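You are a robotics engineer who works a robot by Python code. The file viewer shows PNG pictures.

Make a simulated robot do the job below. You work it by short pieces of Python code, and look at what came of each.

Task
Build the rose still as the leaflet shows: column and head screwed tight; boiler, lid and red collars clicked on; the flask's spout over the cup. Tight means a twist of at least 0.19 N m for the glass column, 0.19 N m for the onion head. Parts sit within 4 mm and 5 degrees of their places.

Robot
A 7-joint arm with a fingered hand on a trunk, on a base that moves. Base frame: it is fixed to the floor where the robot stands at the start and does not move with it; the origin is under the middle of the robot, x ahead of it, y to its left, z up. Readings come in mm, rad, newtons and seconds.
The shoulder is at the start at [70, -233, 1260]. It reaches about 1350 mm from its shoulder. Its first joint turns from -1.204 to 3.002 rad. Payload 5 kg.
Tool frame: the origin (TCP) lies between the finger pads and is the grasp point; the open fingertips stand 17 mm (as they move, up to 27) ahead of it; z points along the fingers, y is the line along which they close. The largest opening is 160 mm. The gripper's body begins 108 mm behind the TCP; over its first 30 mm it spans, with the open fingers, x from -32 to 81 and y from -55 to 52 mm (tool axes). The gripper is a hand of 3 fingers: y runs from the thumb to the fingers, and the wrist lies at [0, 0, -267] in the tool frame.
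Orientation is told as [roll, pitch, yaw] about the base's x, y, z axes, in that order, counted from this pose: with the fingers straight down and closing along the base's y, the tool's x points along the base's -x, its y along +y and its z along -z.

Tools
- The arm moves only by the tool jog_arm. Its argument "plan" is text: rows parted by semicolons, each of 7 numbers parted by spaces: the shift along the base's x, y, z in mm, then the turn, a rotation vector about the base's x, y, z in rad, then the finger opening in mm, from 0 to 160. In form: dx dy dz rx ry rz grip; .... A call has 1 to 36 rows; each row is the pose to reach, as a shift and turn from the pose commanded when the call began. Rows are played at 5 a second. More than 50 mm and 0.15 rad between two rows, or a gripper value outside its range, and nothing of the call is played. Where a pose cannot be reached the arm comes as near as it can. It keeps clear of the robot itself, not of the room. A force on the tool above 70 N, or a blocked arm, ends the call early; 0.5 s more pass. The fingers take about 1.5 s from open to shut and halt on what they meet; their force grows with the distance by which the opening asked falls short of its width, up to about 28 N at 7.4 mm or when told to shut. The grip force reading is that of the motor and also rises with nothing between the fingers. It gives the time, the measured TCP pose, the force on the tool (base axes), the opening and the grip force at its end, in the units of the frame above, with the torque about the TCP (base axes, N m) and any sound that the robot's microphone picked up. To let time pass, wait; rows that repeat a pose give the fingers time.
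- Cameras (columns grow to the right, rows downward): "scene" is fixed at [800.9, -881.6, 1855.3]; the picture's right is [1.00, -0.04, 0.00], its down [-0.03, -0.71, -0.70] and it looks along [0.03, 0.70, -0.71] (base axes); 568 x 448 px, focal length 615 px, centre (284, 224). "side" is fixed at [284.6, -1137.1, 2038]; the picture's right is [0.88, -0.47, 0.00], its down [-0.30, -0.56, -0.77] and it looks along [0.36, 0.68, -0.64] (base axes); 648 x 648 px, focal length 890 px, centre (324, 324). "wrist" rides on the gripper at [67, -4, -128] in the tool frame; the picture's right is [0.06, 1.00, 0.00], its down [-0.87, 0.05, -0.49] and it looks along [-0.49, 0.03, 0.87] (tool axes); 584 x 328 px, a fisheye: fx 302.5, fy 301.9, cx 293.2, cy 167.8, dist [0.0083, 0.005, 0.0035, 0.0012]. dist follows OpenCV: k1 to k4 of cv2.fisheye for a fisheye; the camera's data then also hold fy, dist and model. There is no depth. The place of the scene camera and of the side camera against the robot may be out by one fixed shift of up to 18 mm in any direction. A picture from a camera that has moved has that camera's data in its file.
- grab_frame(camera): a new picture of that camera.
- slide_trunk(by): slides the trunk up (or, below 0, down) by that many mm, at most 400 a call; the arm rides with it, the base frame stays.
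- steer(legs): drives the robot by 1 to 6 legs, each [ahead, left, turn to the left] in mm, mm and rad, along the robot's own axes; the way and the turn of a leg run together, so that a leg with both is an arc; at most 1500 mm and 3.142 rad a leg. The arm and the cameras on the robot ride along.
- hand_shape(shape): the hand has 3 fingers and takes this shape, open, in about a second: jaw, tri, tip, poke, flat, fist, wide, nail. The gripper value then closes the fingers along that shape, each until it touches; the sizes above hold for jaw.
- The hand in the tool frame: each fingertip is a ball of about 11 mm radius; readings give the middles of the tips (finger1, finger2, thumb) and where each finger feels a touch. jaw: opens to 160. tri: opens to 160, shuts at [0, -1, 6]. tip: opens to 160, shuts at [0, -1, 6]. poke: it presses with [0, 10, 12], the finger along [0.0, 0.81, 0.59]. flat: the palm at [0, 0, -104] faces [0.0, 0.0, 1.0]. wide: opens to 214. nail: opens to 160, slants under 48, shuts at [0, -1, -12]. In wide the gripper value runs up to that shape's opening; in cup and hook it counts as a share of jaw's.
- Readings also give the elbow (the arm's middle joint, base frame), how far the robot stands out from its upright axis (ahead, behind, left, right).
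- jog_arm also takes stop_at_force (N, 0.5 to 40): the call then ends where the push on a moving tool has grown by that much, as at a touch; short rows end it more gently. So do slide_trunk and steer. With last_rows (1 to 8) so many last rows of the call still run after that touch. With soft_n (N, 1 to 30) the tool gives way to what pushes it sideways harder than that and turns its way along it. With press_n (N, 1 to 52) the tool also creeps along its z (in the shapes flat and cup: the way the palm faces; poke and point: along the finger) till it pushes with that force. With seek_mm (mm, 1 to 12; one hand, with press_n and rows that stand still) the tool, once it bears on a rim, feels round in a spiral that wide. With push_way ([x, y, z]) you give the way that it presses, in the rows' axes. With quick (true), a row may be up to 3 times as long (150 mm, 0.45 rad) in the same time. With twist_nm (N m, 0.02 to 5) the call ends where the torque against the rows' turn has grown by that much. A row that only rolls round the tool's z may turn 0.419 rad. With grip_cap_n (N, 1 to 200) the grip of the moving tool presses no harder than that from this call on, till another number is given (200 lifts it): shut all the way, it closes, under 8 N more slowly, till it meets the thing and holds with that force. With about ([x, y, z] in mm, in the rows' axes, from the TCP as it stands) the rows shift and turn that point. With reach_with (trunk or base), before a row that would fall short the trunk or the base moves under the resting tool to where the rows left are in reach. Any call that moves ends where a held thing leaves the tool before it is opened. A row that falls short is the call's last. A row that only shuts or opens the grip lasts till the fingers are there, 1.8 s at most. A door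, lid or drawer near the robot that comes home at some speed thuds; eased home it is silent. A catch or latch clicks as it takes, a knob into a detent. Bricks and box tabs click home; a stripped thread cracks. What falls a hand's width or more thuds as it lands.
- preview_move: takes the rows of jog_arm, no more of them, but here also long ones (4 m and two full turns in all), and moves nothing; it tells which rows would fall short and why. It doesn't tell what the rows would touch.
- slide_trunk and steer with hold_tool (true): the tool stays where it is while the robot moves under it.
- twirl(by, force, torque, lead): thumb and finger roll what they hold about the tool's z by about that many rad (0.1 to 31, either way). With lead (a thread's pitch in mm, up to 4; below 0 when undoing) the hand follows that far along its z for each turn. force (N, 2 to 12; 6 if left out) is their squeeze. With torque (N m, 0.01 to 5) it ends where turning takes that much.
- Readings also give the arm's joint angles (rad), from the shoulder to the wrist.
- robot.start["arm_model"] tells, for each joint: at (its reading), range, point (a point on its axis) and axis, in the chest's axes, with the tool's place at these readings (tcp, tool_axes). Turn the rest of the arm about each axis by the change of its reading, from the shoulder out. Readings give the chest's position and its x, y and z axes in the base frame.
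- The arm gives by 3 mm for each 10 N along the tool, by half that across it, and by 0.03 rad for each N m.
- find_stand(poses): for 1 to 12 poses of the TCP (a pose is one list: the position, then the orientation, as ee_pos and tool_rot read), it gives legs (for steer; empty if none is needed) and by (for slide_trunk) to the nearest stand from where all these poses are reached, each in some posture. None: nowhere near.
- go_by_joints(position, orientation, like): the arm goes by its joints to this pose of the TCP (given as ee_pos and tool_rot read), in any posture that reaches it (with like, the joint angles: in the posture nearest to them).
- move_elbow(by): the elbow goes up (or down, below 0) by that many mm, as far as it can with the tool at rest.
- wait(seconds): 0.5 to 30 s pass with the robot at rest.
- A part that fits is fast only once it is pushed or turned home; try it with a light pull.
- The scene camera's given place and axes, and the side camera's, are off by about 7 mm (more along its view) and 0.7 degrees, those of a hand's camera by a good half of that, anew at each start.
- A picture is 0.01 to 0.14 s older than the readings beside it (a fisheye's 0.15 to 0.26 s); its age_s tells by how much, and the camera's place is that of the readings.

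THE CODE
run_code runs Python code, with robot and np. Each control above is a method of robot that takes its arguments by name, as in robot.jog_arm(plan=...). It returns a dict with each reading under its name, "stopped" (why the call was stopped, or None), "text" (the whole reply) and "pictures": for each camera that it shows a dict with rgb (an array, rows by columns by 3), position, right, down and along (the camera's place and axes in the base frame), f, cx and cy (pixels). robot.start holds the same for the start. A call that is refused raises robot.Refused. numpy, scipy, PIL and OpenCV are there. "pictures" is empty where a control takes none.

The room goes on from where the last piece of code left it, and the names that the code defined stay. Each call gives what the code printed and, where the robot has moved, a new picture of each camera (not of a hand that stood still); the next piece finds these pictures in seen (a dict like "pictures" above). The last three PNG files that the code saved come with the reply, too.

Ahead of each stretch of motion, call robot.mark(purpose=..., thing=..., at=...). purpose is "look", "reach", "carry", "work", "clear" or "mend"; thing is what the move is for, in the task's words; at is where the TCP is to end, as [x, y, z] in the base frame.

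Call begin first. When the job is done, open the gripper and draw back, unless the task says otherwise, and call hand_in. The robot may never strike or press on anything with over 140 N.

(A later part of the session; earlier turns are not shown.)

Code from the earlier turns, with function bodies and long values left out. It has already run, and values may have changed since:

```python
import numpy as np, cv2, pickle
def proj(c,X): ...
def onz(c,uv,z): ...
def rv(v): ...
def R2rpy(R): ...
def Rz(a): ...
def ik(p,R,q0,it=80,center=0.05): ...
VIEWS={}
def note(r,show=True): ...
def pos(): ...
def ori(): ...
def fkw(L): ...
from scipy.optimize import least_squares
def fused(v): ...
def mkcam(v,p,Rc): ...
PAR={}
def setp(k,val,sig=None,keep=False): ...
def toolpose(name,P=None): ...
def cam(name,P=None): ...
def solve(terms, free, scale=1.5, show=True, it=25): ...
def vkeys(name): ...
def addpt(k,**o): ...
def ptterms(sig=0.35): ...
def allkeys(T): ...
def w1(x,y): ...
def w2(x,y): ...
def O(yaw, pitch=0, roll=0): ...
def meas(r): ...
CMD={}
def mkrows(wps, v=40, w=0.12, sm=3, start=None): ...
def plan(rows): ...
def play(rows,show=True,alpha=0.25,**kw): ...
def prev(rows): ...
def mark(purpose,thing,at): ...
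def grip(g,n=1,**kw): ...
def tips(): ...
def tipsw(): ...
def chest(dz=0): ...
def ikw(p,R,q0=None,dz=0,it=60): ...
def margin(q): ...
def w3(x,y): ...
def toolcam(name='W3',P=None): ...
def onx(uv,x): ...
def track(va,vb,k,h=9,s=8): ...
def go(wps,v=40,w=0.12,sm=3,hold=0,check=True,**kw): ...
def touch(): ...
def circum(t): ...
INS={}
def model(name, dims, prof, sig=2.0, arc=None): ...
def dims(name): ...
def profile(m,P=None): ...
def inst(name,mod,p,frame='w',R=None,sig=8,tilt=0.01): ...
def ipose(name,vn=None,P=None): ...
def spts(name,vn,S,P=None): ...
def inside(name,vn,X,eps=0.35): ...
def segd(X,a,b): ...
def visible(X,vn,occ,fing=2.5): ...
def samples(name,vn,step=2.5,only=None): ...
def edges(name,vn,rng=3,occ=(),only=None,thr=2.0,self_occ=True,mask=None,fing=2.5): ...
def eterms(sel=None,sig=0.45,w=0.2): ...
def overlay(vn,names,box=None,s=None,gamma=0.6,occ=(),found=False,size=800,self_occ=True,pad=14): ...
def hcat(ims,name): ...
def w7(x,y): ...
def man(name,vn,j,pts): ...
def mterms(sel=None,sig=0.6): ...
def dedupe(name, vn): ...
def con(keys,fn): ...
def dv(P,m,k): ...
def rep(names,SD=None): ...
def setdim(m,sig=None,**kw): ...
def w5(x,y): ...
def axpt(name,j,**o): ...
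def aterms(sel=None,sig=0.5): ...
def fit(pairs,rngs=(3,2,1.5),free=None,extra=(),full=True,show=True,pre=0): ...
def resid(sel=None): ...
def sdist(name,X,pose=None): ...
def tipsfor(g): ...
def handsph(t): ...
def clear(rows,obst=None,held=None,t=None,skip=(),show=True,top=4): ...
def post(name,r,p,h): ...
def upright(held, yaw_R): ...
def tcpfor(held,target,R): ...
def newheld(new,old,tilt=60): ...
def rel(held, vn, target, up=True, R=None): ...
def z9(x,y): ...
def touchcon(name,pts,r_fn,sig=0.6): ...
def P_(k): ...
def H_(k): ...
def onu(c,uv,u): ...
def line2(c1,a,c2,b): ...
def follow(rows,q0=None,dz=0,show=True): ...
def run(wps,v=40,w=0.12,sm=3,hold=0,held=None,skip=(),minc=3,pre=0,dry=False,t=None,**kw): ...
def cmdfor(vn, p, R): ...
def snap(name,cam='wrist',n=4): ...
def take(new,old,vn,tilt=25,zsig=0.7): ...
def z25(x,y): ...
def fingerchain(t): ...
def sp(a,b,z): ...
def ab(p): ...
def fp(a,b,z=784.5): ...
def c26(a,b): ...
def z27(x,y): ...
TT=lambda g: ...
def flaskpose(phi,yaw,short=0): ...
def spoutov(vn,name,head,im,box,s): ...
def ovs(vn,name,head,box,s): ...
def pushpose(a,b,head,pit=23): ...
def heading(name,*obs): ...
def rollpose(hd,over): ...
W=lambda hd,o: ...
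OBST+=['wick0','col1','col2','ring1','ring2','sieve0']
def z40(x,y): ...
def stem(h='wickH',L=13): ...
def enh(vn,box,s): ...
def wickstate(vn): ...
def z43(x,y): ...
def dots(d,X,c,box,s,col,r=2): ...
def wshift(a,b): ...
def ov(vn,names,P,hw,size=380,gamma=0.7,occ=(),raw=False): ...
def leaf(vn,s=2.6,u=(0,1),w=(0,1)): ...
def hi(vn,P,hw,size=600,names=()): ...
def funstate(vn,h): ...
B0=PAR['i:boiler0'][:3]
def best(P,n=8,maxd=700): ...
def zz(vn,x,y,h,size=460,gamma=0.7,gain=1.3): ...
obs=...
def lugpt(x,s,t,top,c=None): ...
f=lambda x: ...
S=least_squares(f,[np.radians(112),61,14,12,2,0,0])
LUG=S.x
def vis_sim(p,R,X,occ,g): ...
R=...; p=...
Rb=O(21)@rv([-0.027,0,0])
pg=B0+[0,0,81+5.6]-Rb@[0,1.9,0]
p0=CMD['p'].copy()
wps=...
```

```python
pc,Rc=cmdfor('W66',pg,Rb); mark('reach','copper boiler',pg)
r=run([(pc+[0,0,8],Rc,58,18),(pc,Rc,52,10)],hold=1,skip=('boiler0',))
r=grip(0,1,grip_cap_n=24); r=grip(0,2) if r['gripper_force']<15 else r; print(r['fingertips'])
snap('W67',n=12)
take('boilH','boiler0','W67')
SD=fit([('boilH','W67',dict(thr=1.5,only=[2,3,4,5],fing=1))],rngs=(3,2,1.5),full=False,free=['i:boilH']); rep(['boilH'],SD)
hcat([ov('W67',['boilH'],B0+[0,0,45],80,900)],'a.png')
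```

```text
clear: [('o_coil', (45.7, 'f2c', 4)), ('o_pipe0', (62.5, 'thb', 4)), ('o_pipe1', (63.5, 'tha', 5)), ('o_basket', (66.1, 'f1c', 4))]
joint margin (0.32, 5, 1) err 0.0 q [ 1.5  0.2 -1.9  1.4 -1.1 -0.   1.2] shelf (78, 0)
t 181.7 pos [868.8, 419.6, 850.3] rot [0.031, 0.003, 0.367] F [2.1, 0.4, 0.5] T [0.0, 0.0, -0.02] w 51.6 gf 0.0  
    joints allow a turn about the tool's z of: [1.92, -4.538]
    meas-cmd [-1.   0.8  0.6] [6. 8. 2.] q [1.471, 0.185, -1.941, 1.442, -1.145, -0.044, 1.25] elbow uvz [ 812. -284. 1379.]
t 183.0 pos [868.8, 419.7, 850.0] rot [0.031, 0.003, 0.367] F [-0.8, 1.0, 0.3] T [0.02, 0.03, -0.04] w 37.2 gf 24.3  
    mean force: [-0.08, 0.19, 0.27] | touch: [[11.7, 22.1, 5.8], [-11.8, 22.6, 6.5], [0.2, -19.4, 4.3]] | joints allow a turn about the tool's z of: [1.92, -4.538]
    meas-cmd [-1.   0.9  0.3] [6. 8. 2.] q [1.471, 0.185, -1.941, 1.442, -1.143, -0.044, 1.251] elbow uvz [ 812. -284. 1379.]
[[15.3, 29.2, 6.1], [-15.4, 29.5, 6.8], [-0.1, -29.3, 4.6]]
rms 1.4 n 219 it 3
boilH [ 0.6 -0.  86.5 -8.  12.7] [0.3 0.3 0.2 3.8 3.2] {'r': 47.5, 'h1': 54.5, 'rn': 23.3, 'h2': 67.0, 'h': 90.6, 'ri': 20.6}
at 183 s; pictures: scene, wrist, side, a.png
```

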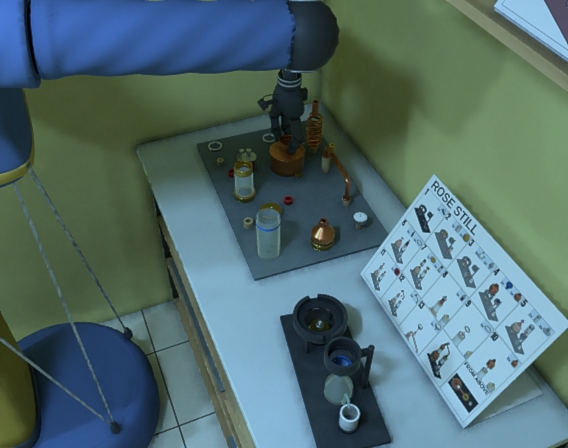

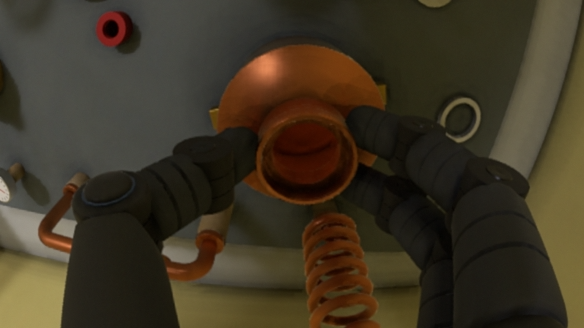

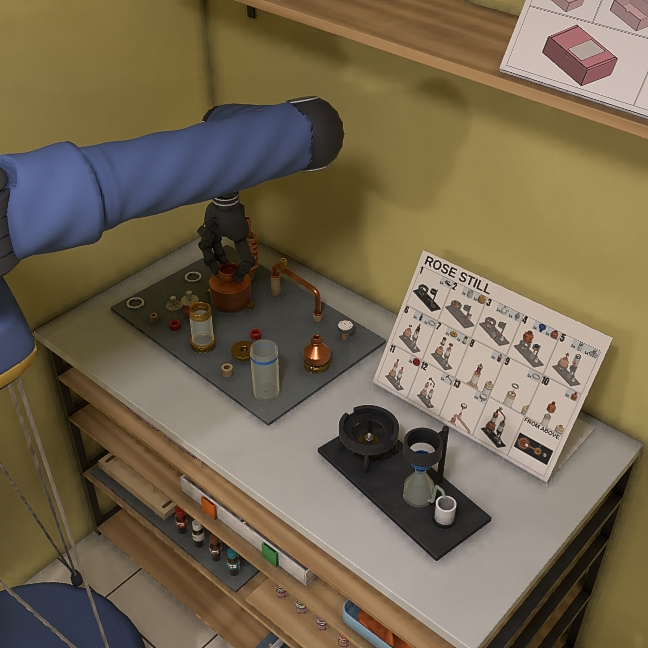

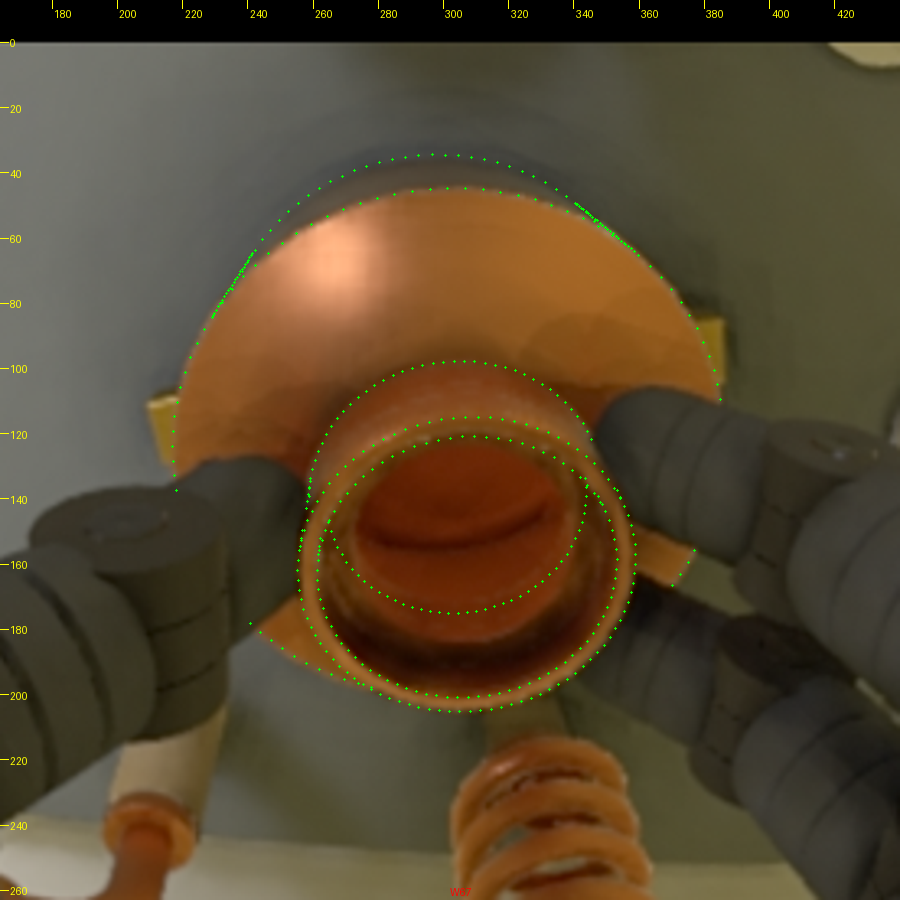

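```python
T0=PAR['i:tripod'][:3].copy()
tp,tR=toolpose('W67'); R1=upright('boilH',Rz(np.radians(101.05)-LUG[0])@tR)
pt=tcpfor('boilH',[T0[0],T0[1],820.6],R1); print(pt)
p0=CMD['p'].copy(); mark('carry','copper boiler',pt)
wps=[(p0+[0,0,18],None,None,12),(p0+[3,-30,85],None,None,32),(np.array([895,260,955.]),None,None),(np.array([915,90,960.]),R1,None),(pt+[0,25,48],R1,None,32),(pt+[0,0,36],R1,None,20),(pt+[0,0,22],R1,None,10)]
r=run(wps,hold=4,held='boilH',minc=0.0)
snap('W68',n=12); snap('S20','side',12); print(r['fingertips'])
newheld('boilH2','boilH')
SD=fit([('boilH2','W68',dict(thr=1.5,only=[2,3,4,5],fing=1)),('tripod','W68',dict(thr=1.0,only=[1,2,3],occ=['boilH2','holder'])),('holder','W68',dict(thr=1.2)),('cup','W68',dict(occ=['holder']))],rngs=(3,2,1.5),full=False,free=['i:boilH2','v:W68']); rep(['boilH2'],SD); print(PAR['v:W68'])
p,R=ipose('boilH2','W68'); print(ab(p),R[:2,2]*1000)
hcat([ov('W68',['boilH2','tripod'],p+[0,0,30],85,900,occ=['boilH2']),ov('S20',[],p+[0,0,20],80,900)],'a.png')
```

```text
[ 909.3 -144.   907.1]
clear: [('floor*', (-0.5, 'held', 0)), ('tripod*', (9.2, 'held', 22)), ('leg0*', (26.8, 'held', 26)), ('leg2*', (26.8, 'held', 26))]
joint margin (0.25, 5, 18) err 0.0 q [ 1.6  1.2 -1.9  2.  -1.2 -0.1  1.1] shelf (51, 5)
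Traceback (most recent call last):
  File "code121", line 6, in <module>
    r=run(wps,hold=4,held='boilH',minc=0.0)
RuntimeError: clearance
at 183 s; pictures: none, as the robot has not moved
```

```python
r=run(wps,hold=4,held='boilH',minc=-1.0)
snap('W68',n=12); snap('S20','side',12); print(r['fingertips'])
newheld('boilH2','boilH')
SD=fit([('boilH2','W68',dict(thr=1.5,only=[2,3,4,5],fing=1)),('tripod','W68',dict(thr=1.0,only=[1,2,3],occ=['boilH2','holder'])),('holder','W68',dict(thr=1.2)),('cup','W68',dict(occ=['holder']))],rngs=(3,2,1.5),full=False,free=['i:boilH2','v:W68']); rep(['boilH2'],SD); print(PAR['v:W68'])
p,R=ipose('boilH2','W68'); print(ab(p),R[:2,2]*1000)
hcat([ov('W68',['boilH2','tripod'],p+[0,0,30],85,900,occ=['boilH2']),ov('S20',[],p+[0,0,20],80,900)],'a.png')
```

```text
clear: [('floor*', (-0.5, 'held', 0)), ('tripod*', (9.2, 'held', 22)), ('leg0*', (26.8, 'held', 26)), ('leg2*', (26.8, 'held', 26))]
joint margin (0.25, 5, 18) err 0.0 q [ 1.6  1.2 -1.9  2.  -1.2 -0.1  1.1] shelf (51, 5)
t 188.5 pos [908.9, -141.9, 930.0] rot [0.036, -0.008, -0.007] F [0.4, 0.2, -3.9] T [-0.03, 0.01, 0.02] w 37.3 gf 23.9  
    mean force: [0.22, -0.09, -4.25] | touch: [[11.4, 21.9, 6.2], [-10.8, 22.4, 6.9], [0.0, -20.3, 4.2]] | joints allow a turn about the tool's z of: [1.92, -4.189]
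    meas-cmd [-0.4  2.1  0.9] [2. 4. 4.] q [1.632, 1.19, -2.007, 1.983, -1.175, -0.126, 1.119] elbow uvz [ 496. -723. 1447.]
[[15.3, 29.2, 6.1], [-15.4, 29.5, 6.8], [-0.1, -29.3, 4.6]]
rms 1.17 n 510 it 3
boilH2 [  0.7  -1.   88.2 -20.4  16.5] [0.3 0.3 0.2 4.2 3.4] {'r': 47.5, 'h1': 54.5, 'rn': 23.3, 'h2': 67.0, 'h': 90.6, 'ri': 20.6}
[ 0.6  0.5 -0.5 -0.7 -0.4 -0.4]
[  2.3   0.6 840.7] [11.8  7.8]
at 189 s; pictures: scene, wrist, side, a.png
```

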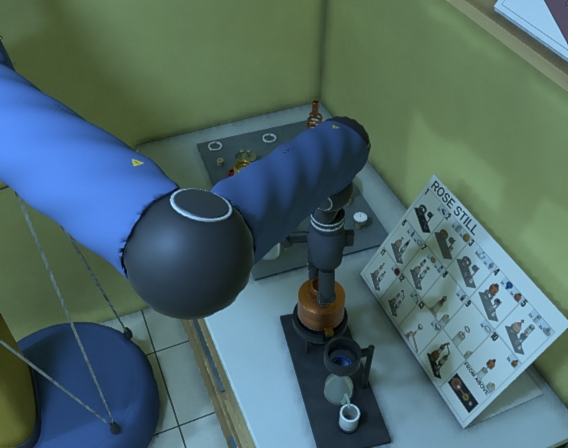

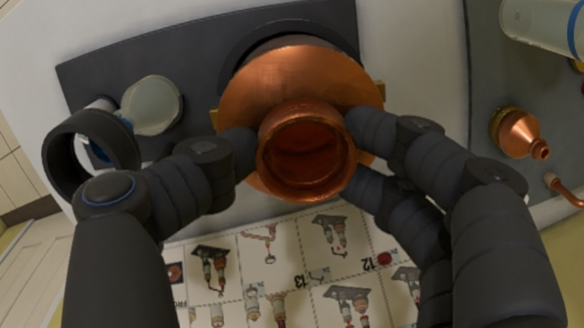

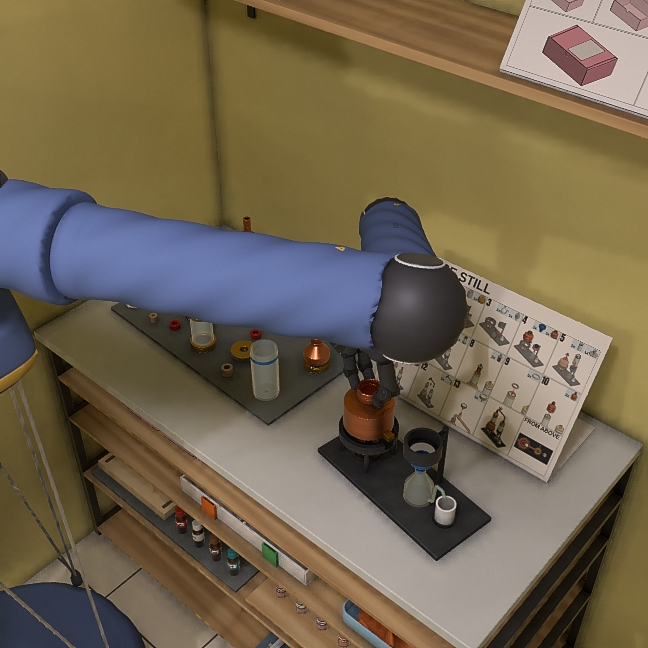

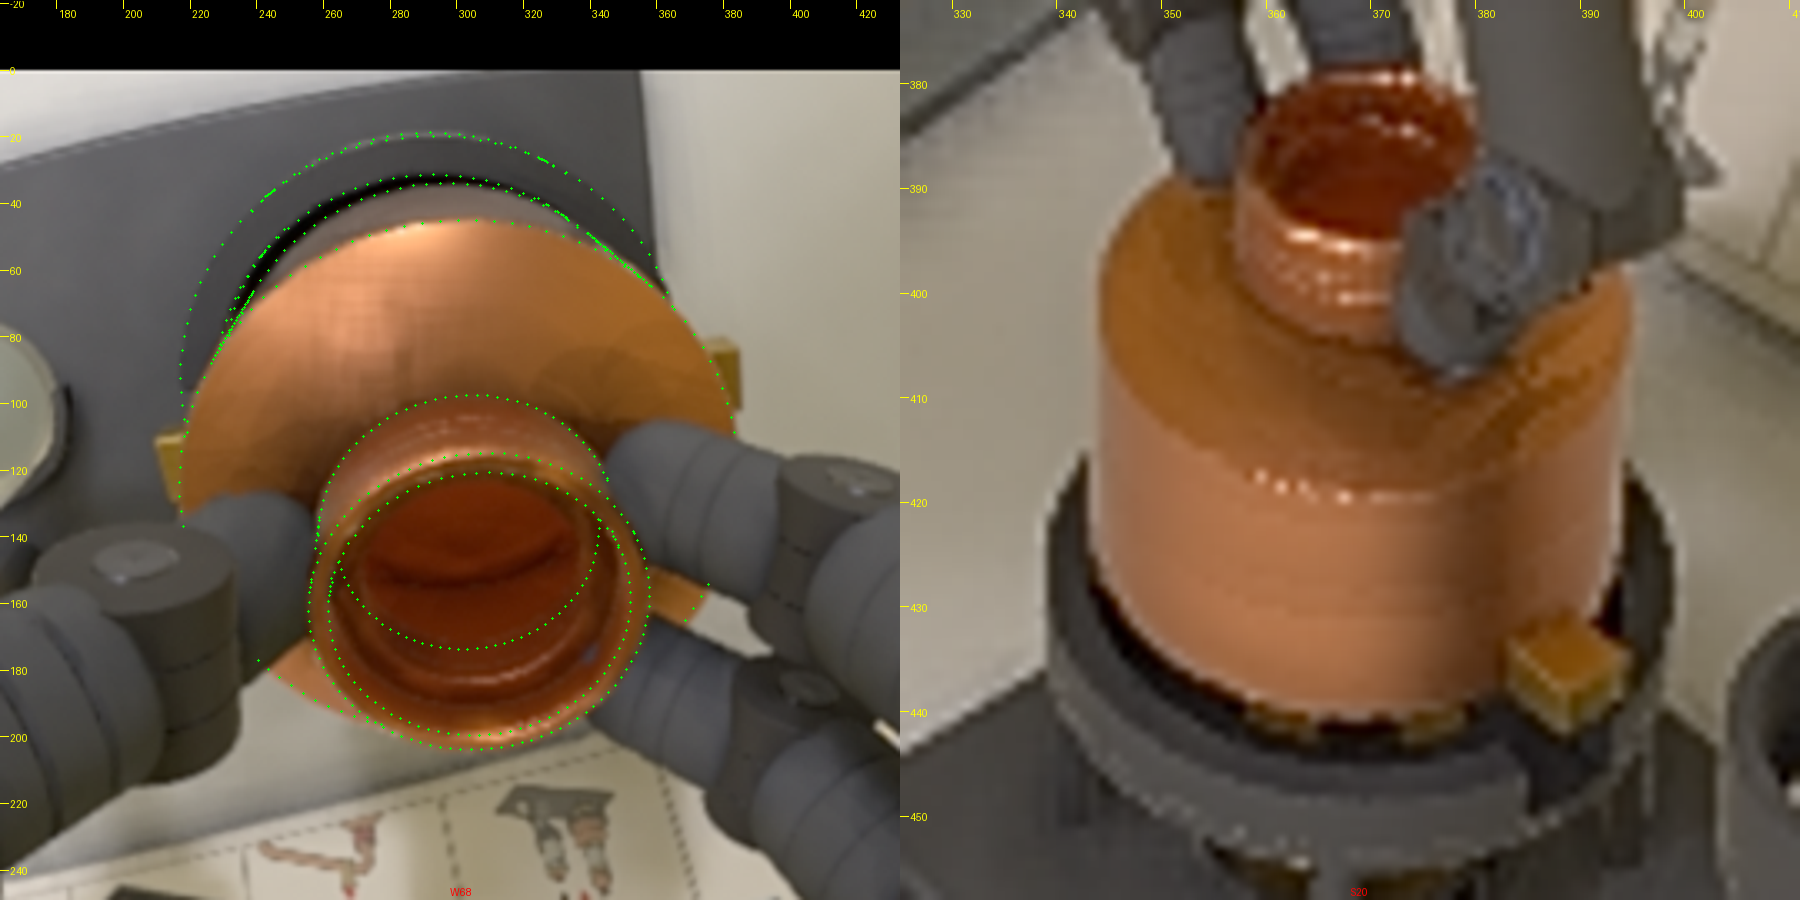

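```python
hcat([zz('W68',215,118,16),zz('W68',380,92,16),zz('W67',215,118,16),zz('W67',380,92,16)],'a.png')
for s in (1,-1):
  for t in (1,-1):
    x=LUG.copy(); x[0]=np.radians(101.05); p,R=ipose('boilH2','W68'); X=p+ (rv(np.cross([0,0,1],R[:,2]))@lugpt(x,s,t,1,np.zeros(3))); print(s,t,proj(cam('W68'),X).round(1),proj(cam('W67'),lugpt(LUG,s,t,1,ipose('boilH','W67')[0])).round(1))
# notch corners from earlier clear views
for v,pts in (('W65',[(412.2,71.6),(410.5,92.3),(507,68.3),(504.8,86.8),(514,67.5),(510.9,89)]),('W59',[(407.5,71.0),(406.3,91.5),(500,67.8),(498.3,86.2),(507,67.2),(504.8,88)])):
    print(ab(onz(cam(v),np.array(pts),833.4)).round(1)[:,:2].tolist())
```

```text
1 1 [[384.1  82.8]] [[385.9  83.2]]
1 -1 [[384.5 104.4]] [[386.5 105.1]]
-1 1 [[207.8 107.4]] [[208.6 108.1]]
-1 -1 [[213.3 128.1]] [[214.1 129.1]]
[[-47.7, -8.7], [-48.7, 8.2], [47.2, -9.1], [47.4, 8.0], [55.7, -9.9], [55.5, 10.3]]
[[-47.7, -8.9], [-48.8, 8.4], [47.1, -9.2], [47.2, 8.3], [55.7, -9.7], [55.7, 10.3]]
at 189 s; pictures: a.png
```

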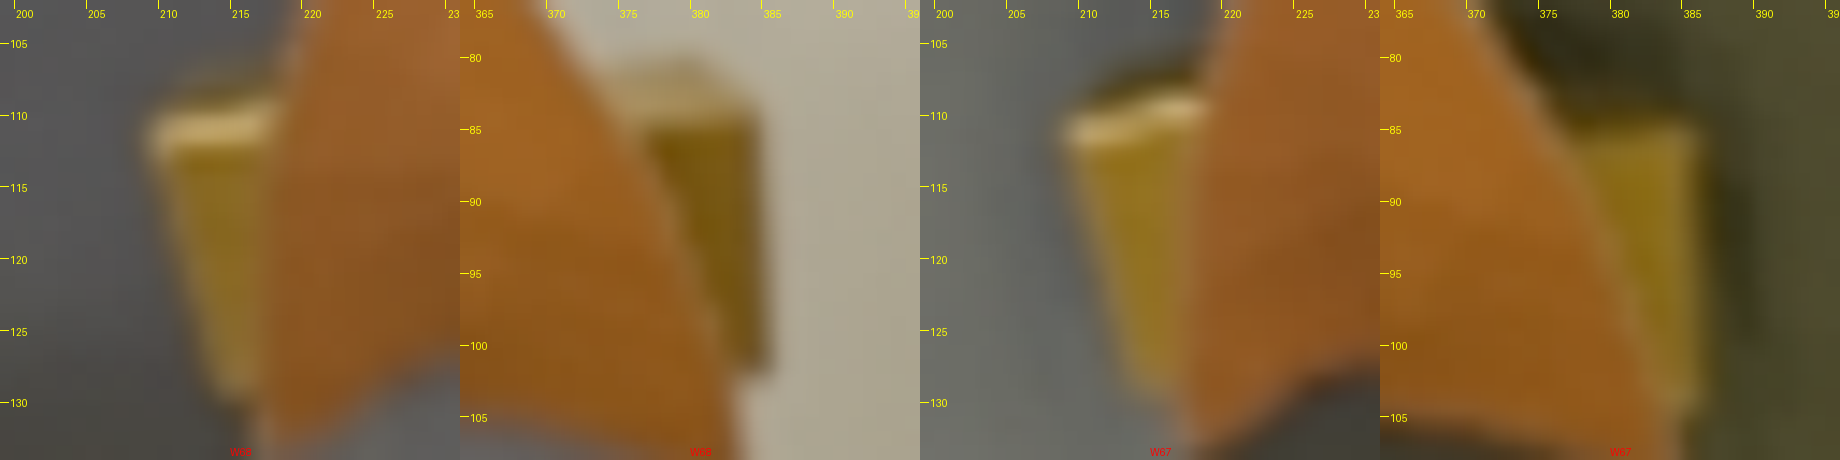

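```python
tp,tR=toolpose('W68'); R1=upright('boilH2',Rz(np.radians(-0.9))@tR)
pt=tcpfor('boilH2',[T0[0],T0[1],820.6],R1); pc,Rc=cmdfor('W68',pt,R1); mark('carry','copper boiler',pt)
rows=[(pc+[0,0,17],Rc,0),(pc+[0,0,16],Rc,0)]+[(pc+[0,0,z],Rc,0) for z in (14,12,10,7,4,2,0,-1.5,-3)]
r=play(rows,stop_at_force=7); print(r['text'][-200:] if 'sound' in r['text'] else '', pt)
snap('W69',n=12); snap('S21','side',12)
newheld('boilH3','boilH2')
def bstate(vn,h):
    SD=fit([(h,vn,dict(thr=1.5,only=[2,3,4,5],fing=1)),('tripod',vn,dict(thr=1.0,only=[1,2],occ=[h,'holder'])),('holder',vn,dict(thr=1.2)),('cup',vn,dict(occ=['holder']))],rngs=(3,2,1.5),full=False,free=['i:'+h,'v:'+vn],show=False)
    p,R=ipose(h,vn); print(vn,'in hand',PAR['i:'+h],'base',ab(p),'tilt',R[:2,2]*1000,PAR['v:'+vn]); return p,R
p,R=bstate('W69','boilH3')
hcat([ov('W69',['boilH3','tripod'],p+[0,0,30],85,800,occ=['boilH3']),ov('S21',[],p+[0,0,20],80,800)],'a.png')
```

```text
t 191.3 pos [908.0, -145.3, 910.4] rot [0.042, -0.022, -0.02] F [5.4, 4.9, -3.6] T [-0.02, -0.04, -0.05] w 37.3 gf 24.4 STOP: stopped in row 11: the force on the tool changed by as much as was asked; the commanded pose now lies on the row's line, as far along as the tool got
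    touch: [[11.9, 21.9, 6.1], [-11.4, 23.0, 5.8], [0.2, -19.5, 4.1]] | joints allow a turn about the tool's z of: [1.92, -4.189] | heard: snap | stopped in row 11: the force on the tool changed by as much as was asked; the commanded pose now lies on the row's line, as far along as the tool got
    meas-cmd [-0.1  1.7  4.5] [0. 2. 7.] q [1.597, 1.197, -2.007, 1.976, -1.138, -0.159, 1.115] elbow uvz [ 496. -725. 1442.]
 [ 908.7 -144.   908.7]
W69 in hand [  0.9  -0.5  87.5 -19.3  19.9] base [  0.2   0.6 821.9] tilt [1.  0.8] [ 0.9  1.6  0.2 -0.4 -0.2 -1.1]
at 191 s; pictures: scene, wrist, side, a.png
```

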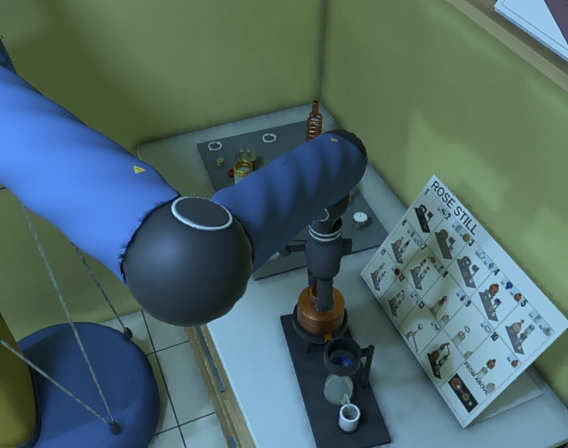

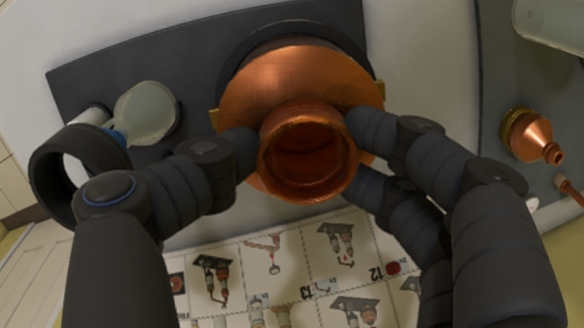

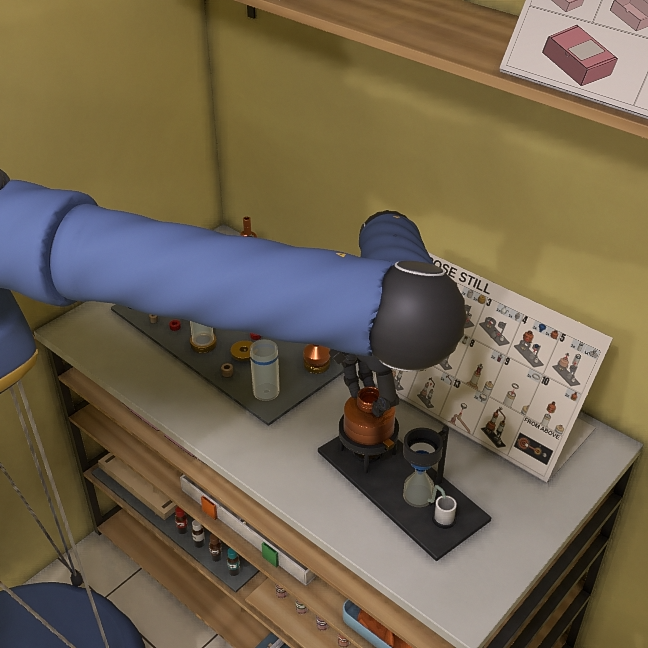

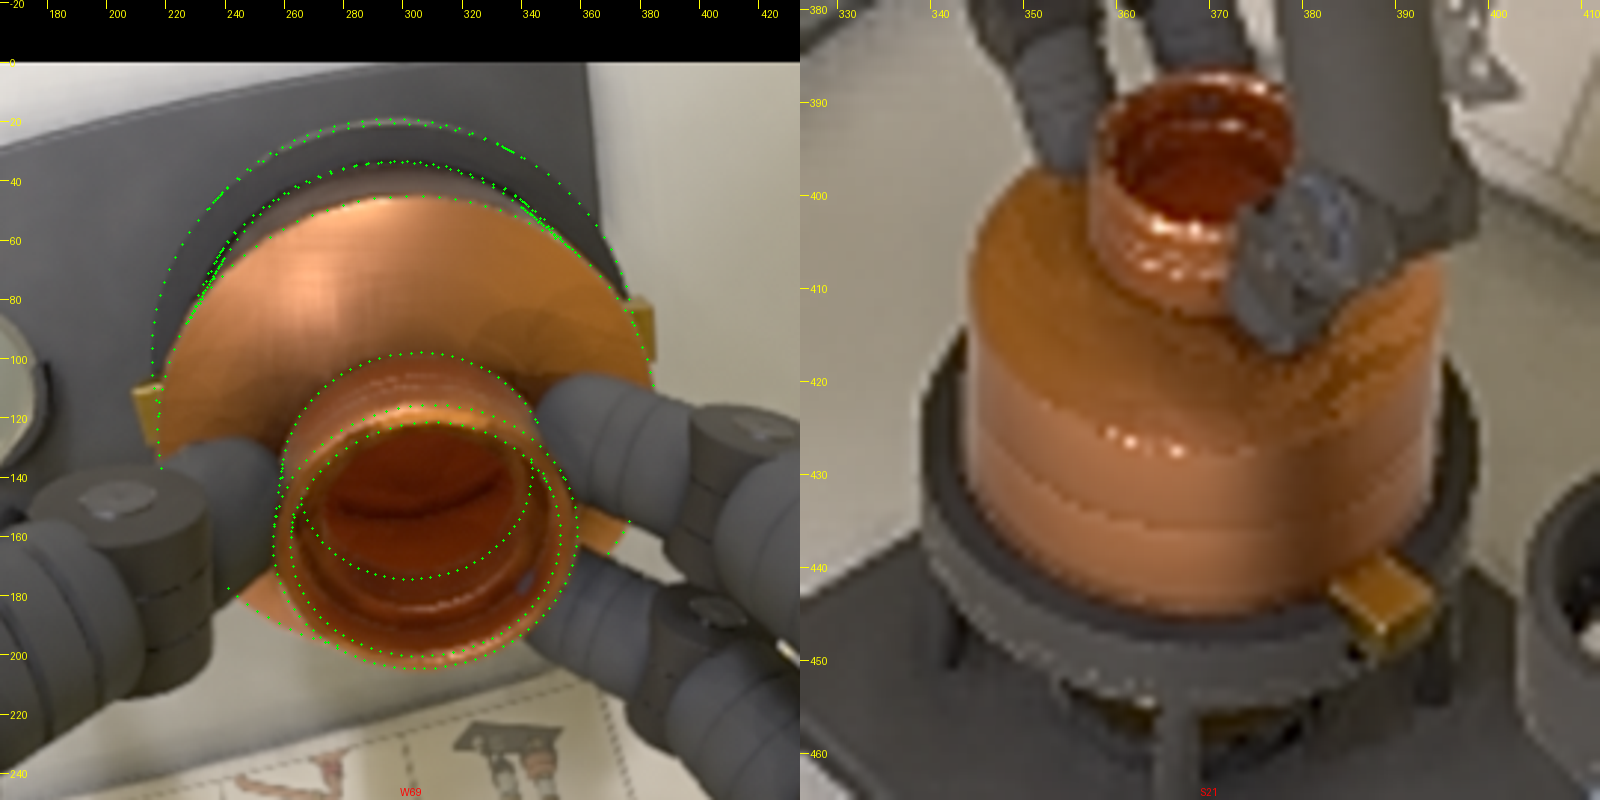

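```python
mark('work','copper boiler',CMD['p']+[0,0,2])
p0=CMD['p'].copy(); r=play([(p0+[0.7,0.6,1.0],CMD['R'],0)]+[(p0+[0.7,0.6,2.2],CMD['R'],0)]*3)
snap('W70',n=8); newheld('boilH4','boilH3'); p,R=bstate('W70','boilH4')
```

```text
t 192.2 pos [908.1, -145.2, 910.7] rot [0.039, -0.021, -0.021] F [4.0, 3.6, -6.4] T [-0.04, 0.0, -0.05] w 37.3 gf 24.4  
    mean force: [4.29, 4.09, -6.16] | touch: [[11.8, 22.3, 6.2], [-11.0, 23.1, 6.6], [-0.1, -20.3, 3.7]] | joints allow a turn about the tool's z of: [1.92, -4.189]
    meas-cmd [-0.6 -0.5 -1.9] [-3.  1. -1.] q [1.597, 1.196, -2.007, 1.976, -1.141, -0.157, 1.117] elbow uvz [ 496. -725. 1442.]
W70 in hand [  0.9  -0.4  87.8 -18.1  19.8] base [  0.2   0.5 822.1] tilt [1.5 1.3] [ 0.7  1.6  0.4  0.1 -0.3 -0.5]
at 192 s; pictures: scene, wrist, side
```

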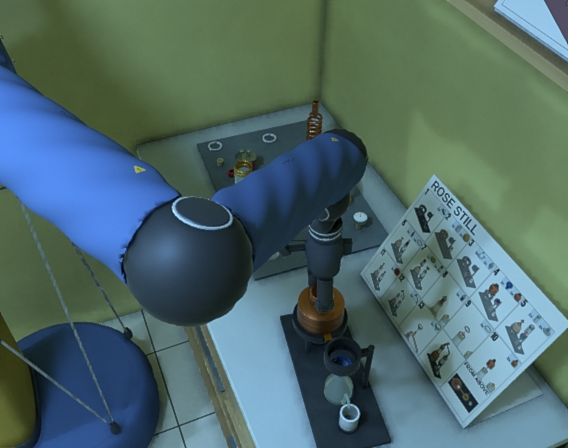

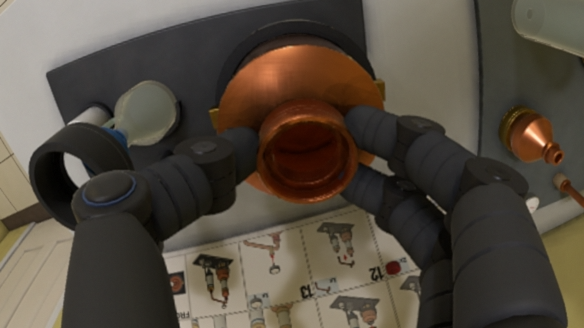

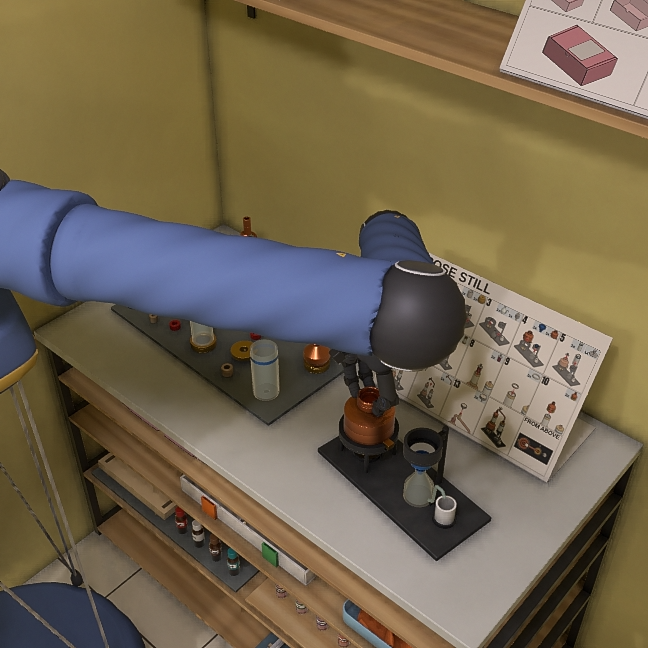

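```python
pB,RB=bstate('W69','boilH3')
model('bneck',dict(rn=23.3,ri=20.6,d=10,rl=16.5,t=3),'[(0,-24),(rn,-24),(rn,0),(ri,0),(ri,-d),(rl,-d),(rl,-d-t),(ri,-d-t),(ri,-23),(0,-23)]',sig=dict(rn=.3,ri=.3,d=4,rl=2,t=2))
inst('bneck','bneck',pB+[0,0,90.6],sig=1); inst('bneck0','bneck',B0+[0,0,90.6],sig=1)
hcat([hi('W69',pB+[0,0,85],28,600,['bneck']),hi('W66',B0+[0,0,85],28,600,['bneck0']),hi('S21',pB+[0,0,85],28,600,['bneck'])],'a.png')
hcat([hi('W69',pB+[0,0,85],28,600),hi('W66',B0+[0,0,85],28,600),hi('W31',B0+[0,0,85],34,600)],'b.png')
rep(['sieve0']); print(profile(INS['sieve0']['mod']).round(1).tolist()); print(best(PAR['i:sieve0'][:3]+[0,0,10],8)); print(best(np.array([808.6,104,850]),8))
```

```text
W69 in hand [  0.9  -0.5  87.3 -19.8  18.5] base [  0.2   0.6 822.1] tilt [-0.   1.8] [ 0.9  1.6  0.2 -0.4 -0.2 -1.1]
sieve0 [743.2 468.8 761.3  -0.   -0. ]  {'r': 19.7, 't': 0.7, 'rk': 6.6, 'h': 22.3}
[[0.0, 0.0], [19.7, 0.0], [19.7, 0.7], [6.6, 0.7], [6.6, 22.3], [0.0, 22.3]]
[(142, 'W5', [135.0, 57.0], 50), (143, 'W6', [136.0, 57.0], 50), (194, 'W39', [322.0, 235.0], 46), (199, 'W40', [320.0, 228.0], 48), (213, 'W38', [319.0, 213.0], 51), (243, 'W3', [193.0, 33.0], 60), (243, 'W4', [195.0, 31.0], 60), (258, 'W37', [311.0, 152.0], 38)]
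[(186, 'W57', [174.0, 276.0], 36), (395, 'W12', [552.0, 153.0], 37), (423, 'W7', [475.0, 188.0], 30), (550, 'W2', [66.0, 159.0], 41), (552, 'W1', [66.0, 159.0], 41), (642, 'W0', [131.0, 265.0], 34)]
at 192 s; pictures: a.png, b.png
```

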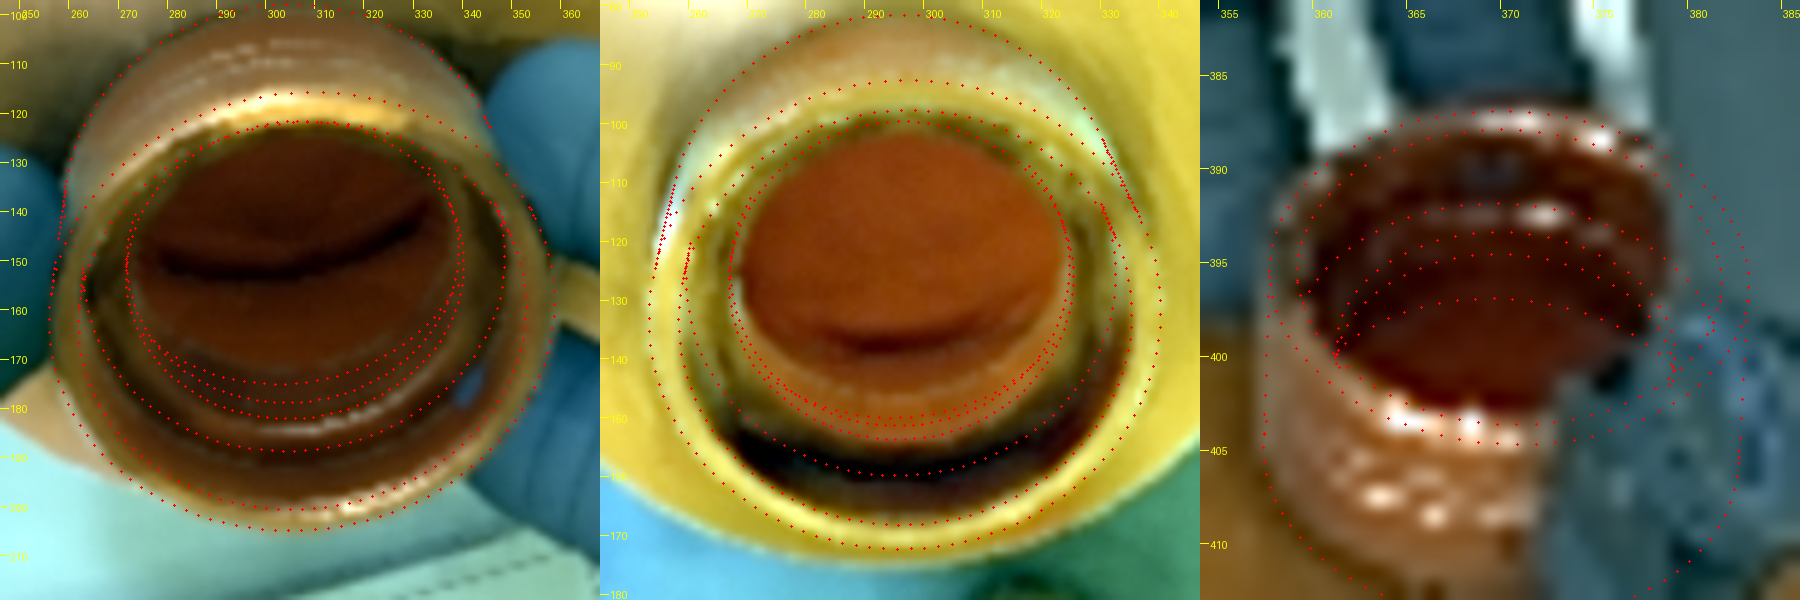

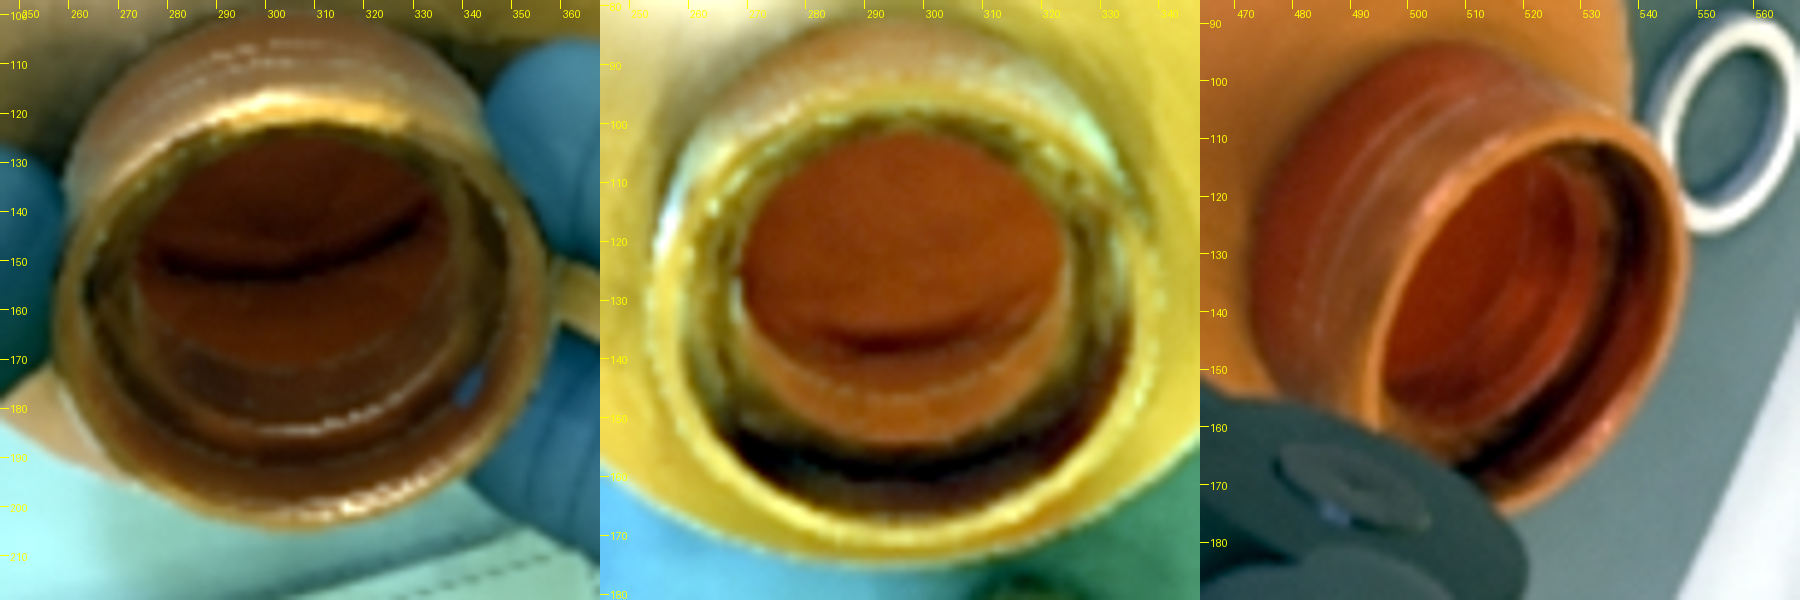

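```python
setdim('bneck',d=8,t=12,rl=16.3)
SV=PAR['i:sieve0'][:3]
hcat([hi(v,SV+[0,0,10],30,450) for v in ('W5','W39','W3','W37')],'a.png')
JP0=np.array([808.6,104,825])
hcat([ov(v,[],JP0,80,600) for v in ('S21','C16','W57')],'b.png')
hcat([ov(v,[],JP0,80,600) for v in ('W68','W69','S0')],'c.png')
```

```text
at 192 s; pictures: a.png, b.png, c.png
```

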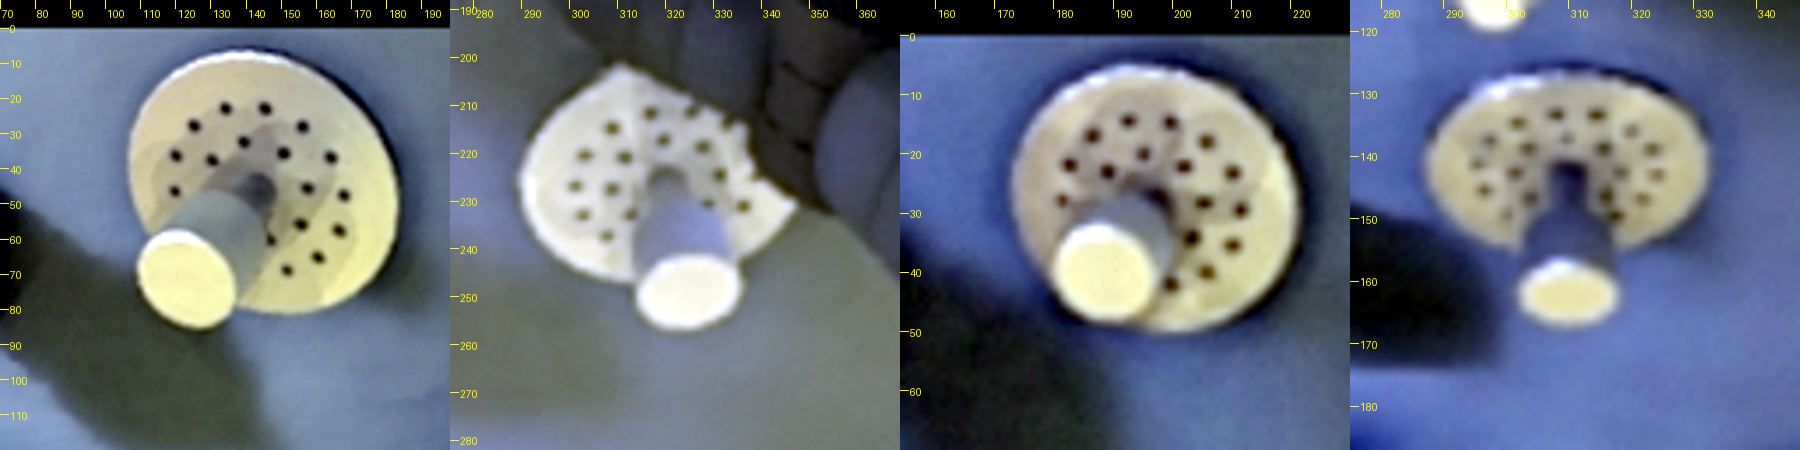

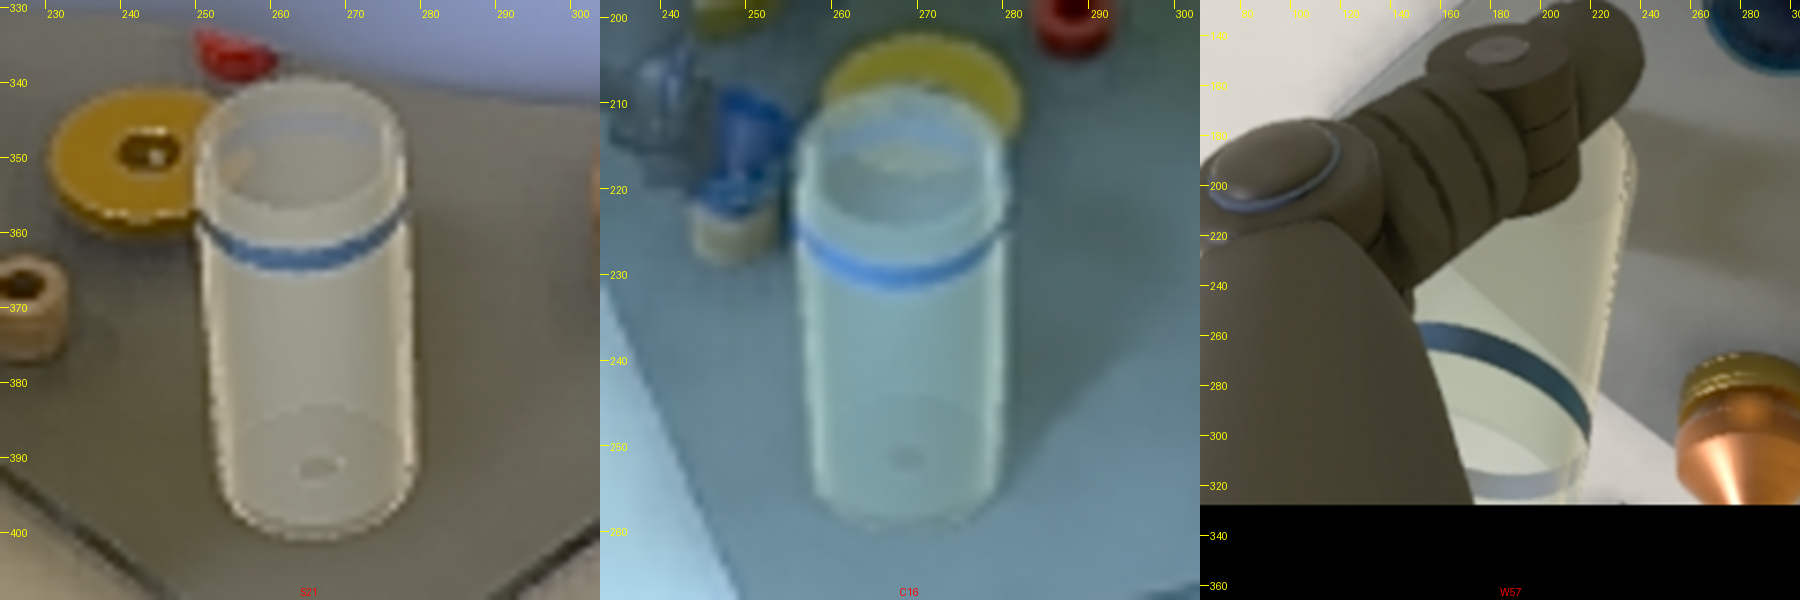

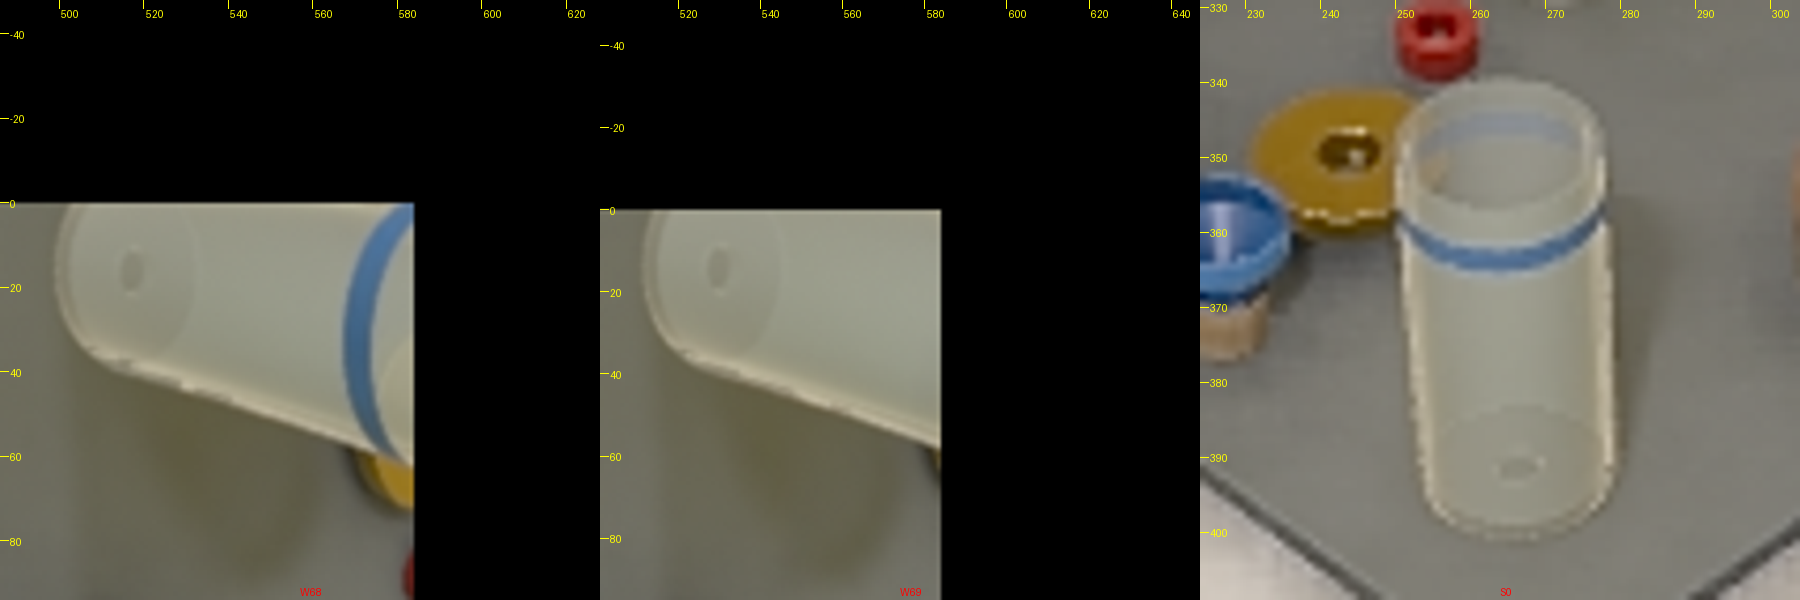

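```python
model('jar',dict(r=27.5,H=124,ri=24.8,b1=103,b2=109,t=3,rh=5),'[(rh,0),(r,0),(r,b1),(r,b2),(r,H),(ri,H),(ri,t),(rh,t),(rh,0)]',sig=dict(r=1,H=3,ri=1,b1=3,b2=3,t=1.5,rh=1.5))
inst('jar0','jar',[808.6,104,761.8],sig=[4,4,.7])
SD=fit([('jar0',v,dict(thr=2.5,only=[1,2,3,4],self_occ=True,fing=3)) for v in ('S0','S21','C16','W57','W68')],rngs=(3,2,1.5,1.2),full=False,free=['i:jar0','d:jar']); rep(['jar0'],SD); print(SD['d:jar'])
hcat([ov(v,['jar0'],JP0,80,600) for v in ('S21','W57','W68')],'b.png')
inst('boiler',INS['boiler0']['mod'],[pB[0],pB[1],pB[2]],sig=1); 
for o in ('o_jar',): OBST.remove(o)
OBST+=['boiler','jar0']
J0=PAR['i:jar0'][:3].copy(); JH=dv(PAR,'jar','H')
Rj=O(-5)@rv([-0.027,0,0]); pg=J0+[0,0,JH-17+5.6]-Rj@[0,1.5,0]
p0=CMD['p'].copy()
wps=[(p0+[0,0,26],None,64,14),(np.array([880,-70,950.]),None,70),(pg+[8,-25,68],Rj,76),(pg+[0,0,42],Rj,76,20)]
rows=run(wps,hold=4,dry=True,skip=('boiler',))
```

```text
rms 0.79 n 320 it 3
jar0 [809.3 105.  761.2   0.    0. ] [0.2 0.2 0.4 0.  0. ] {'r': 27.4, 'H': 120.7, 'ri': 24.8, 'b1': 105.1, 'b2': 106.3, 't': 3.0, 'rh': 5.0}
[0.2 0.5 1.  0.4 0.5 1.5 1.5]
clear: [('jar0', (22.4, 'thc', 11)), ('holder', (56.1, 'tha', 0)), ('tripod', (68.5, 'f1c', 0)), ('leg1', (84.4, 'f1c', 0))]
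joint margin (0.26, 5, 3) err 0.0 q [ 1.6  0.7 -2.   2.1 -1.2 -0.2  1.7] shelf (169, 9)
16 rows
at 192 s; pictures: b.png
```

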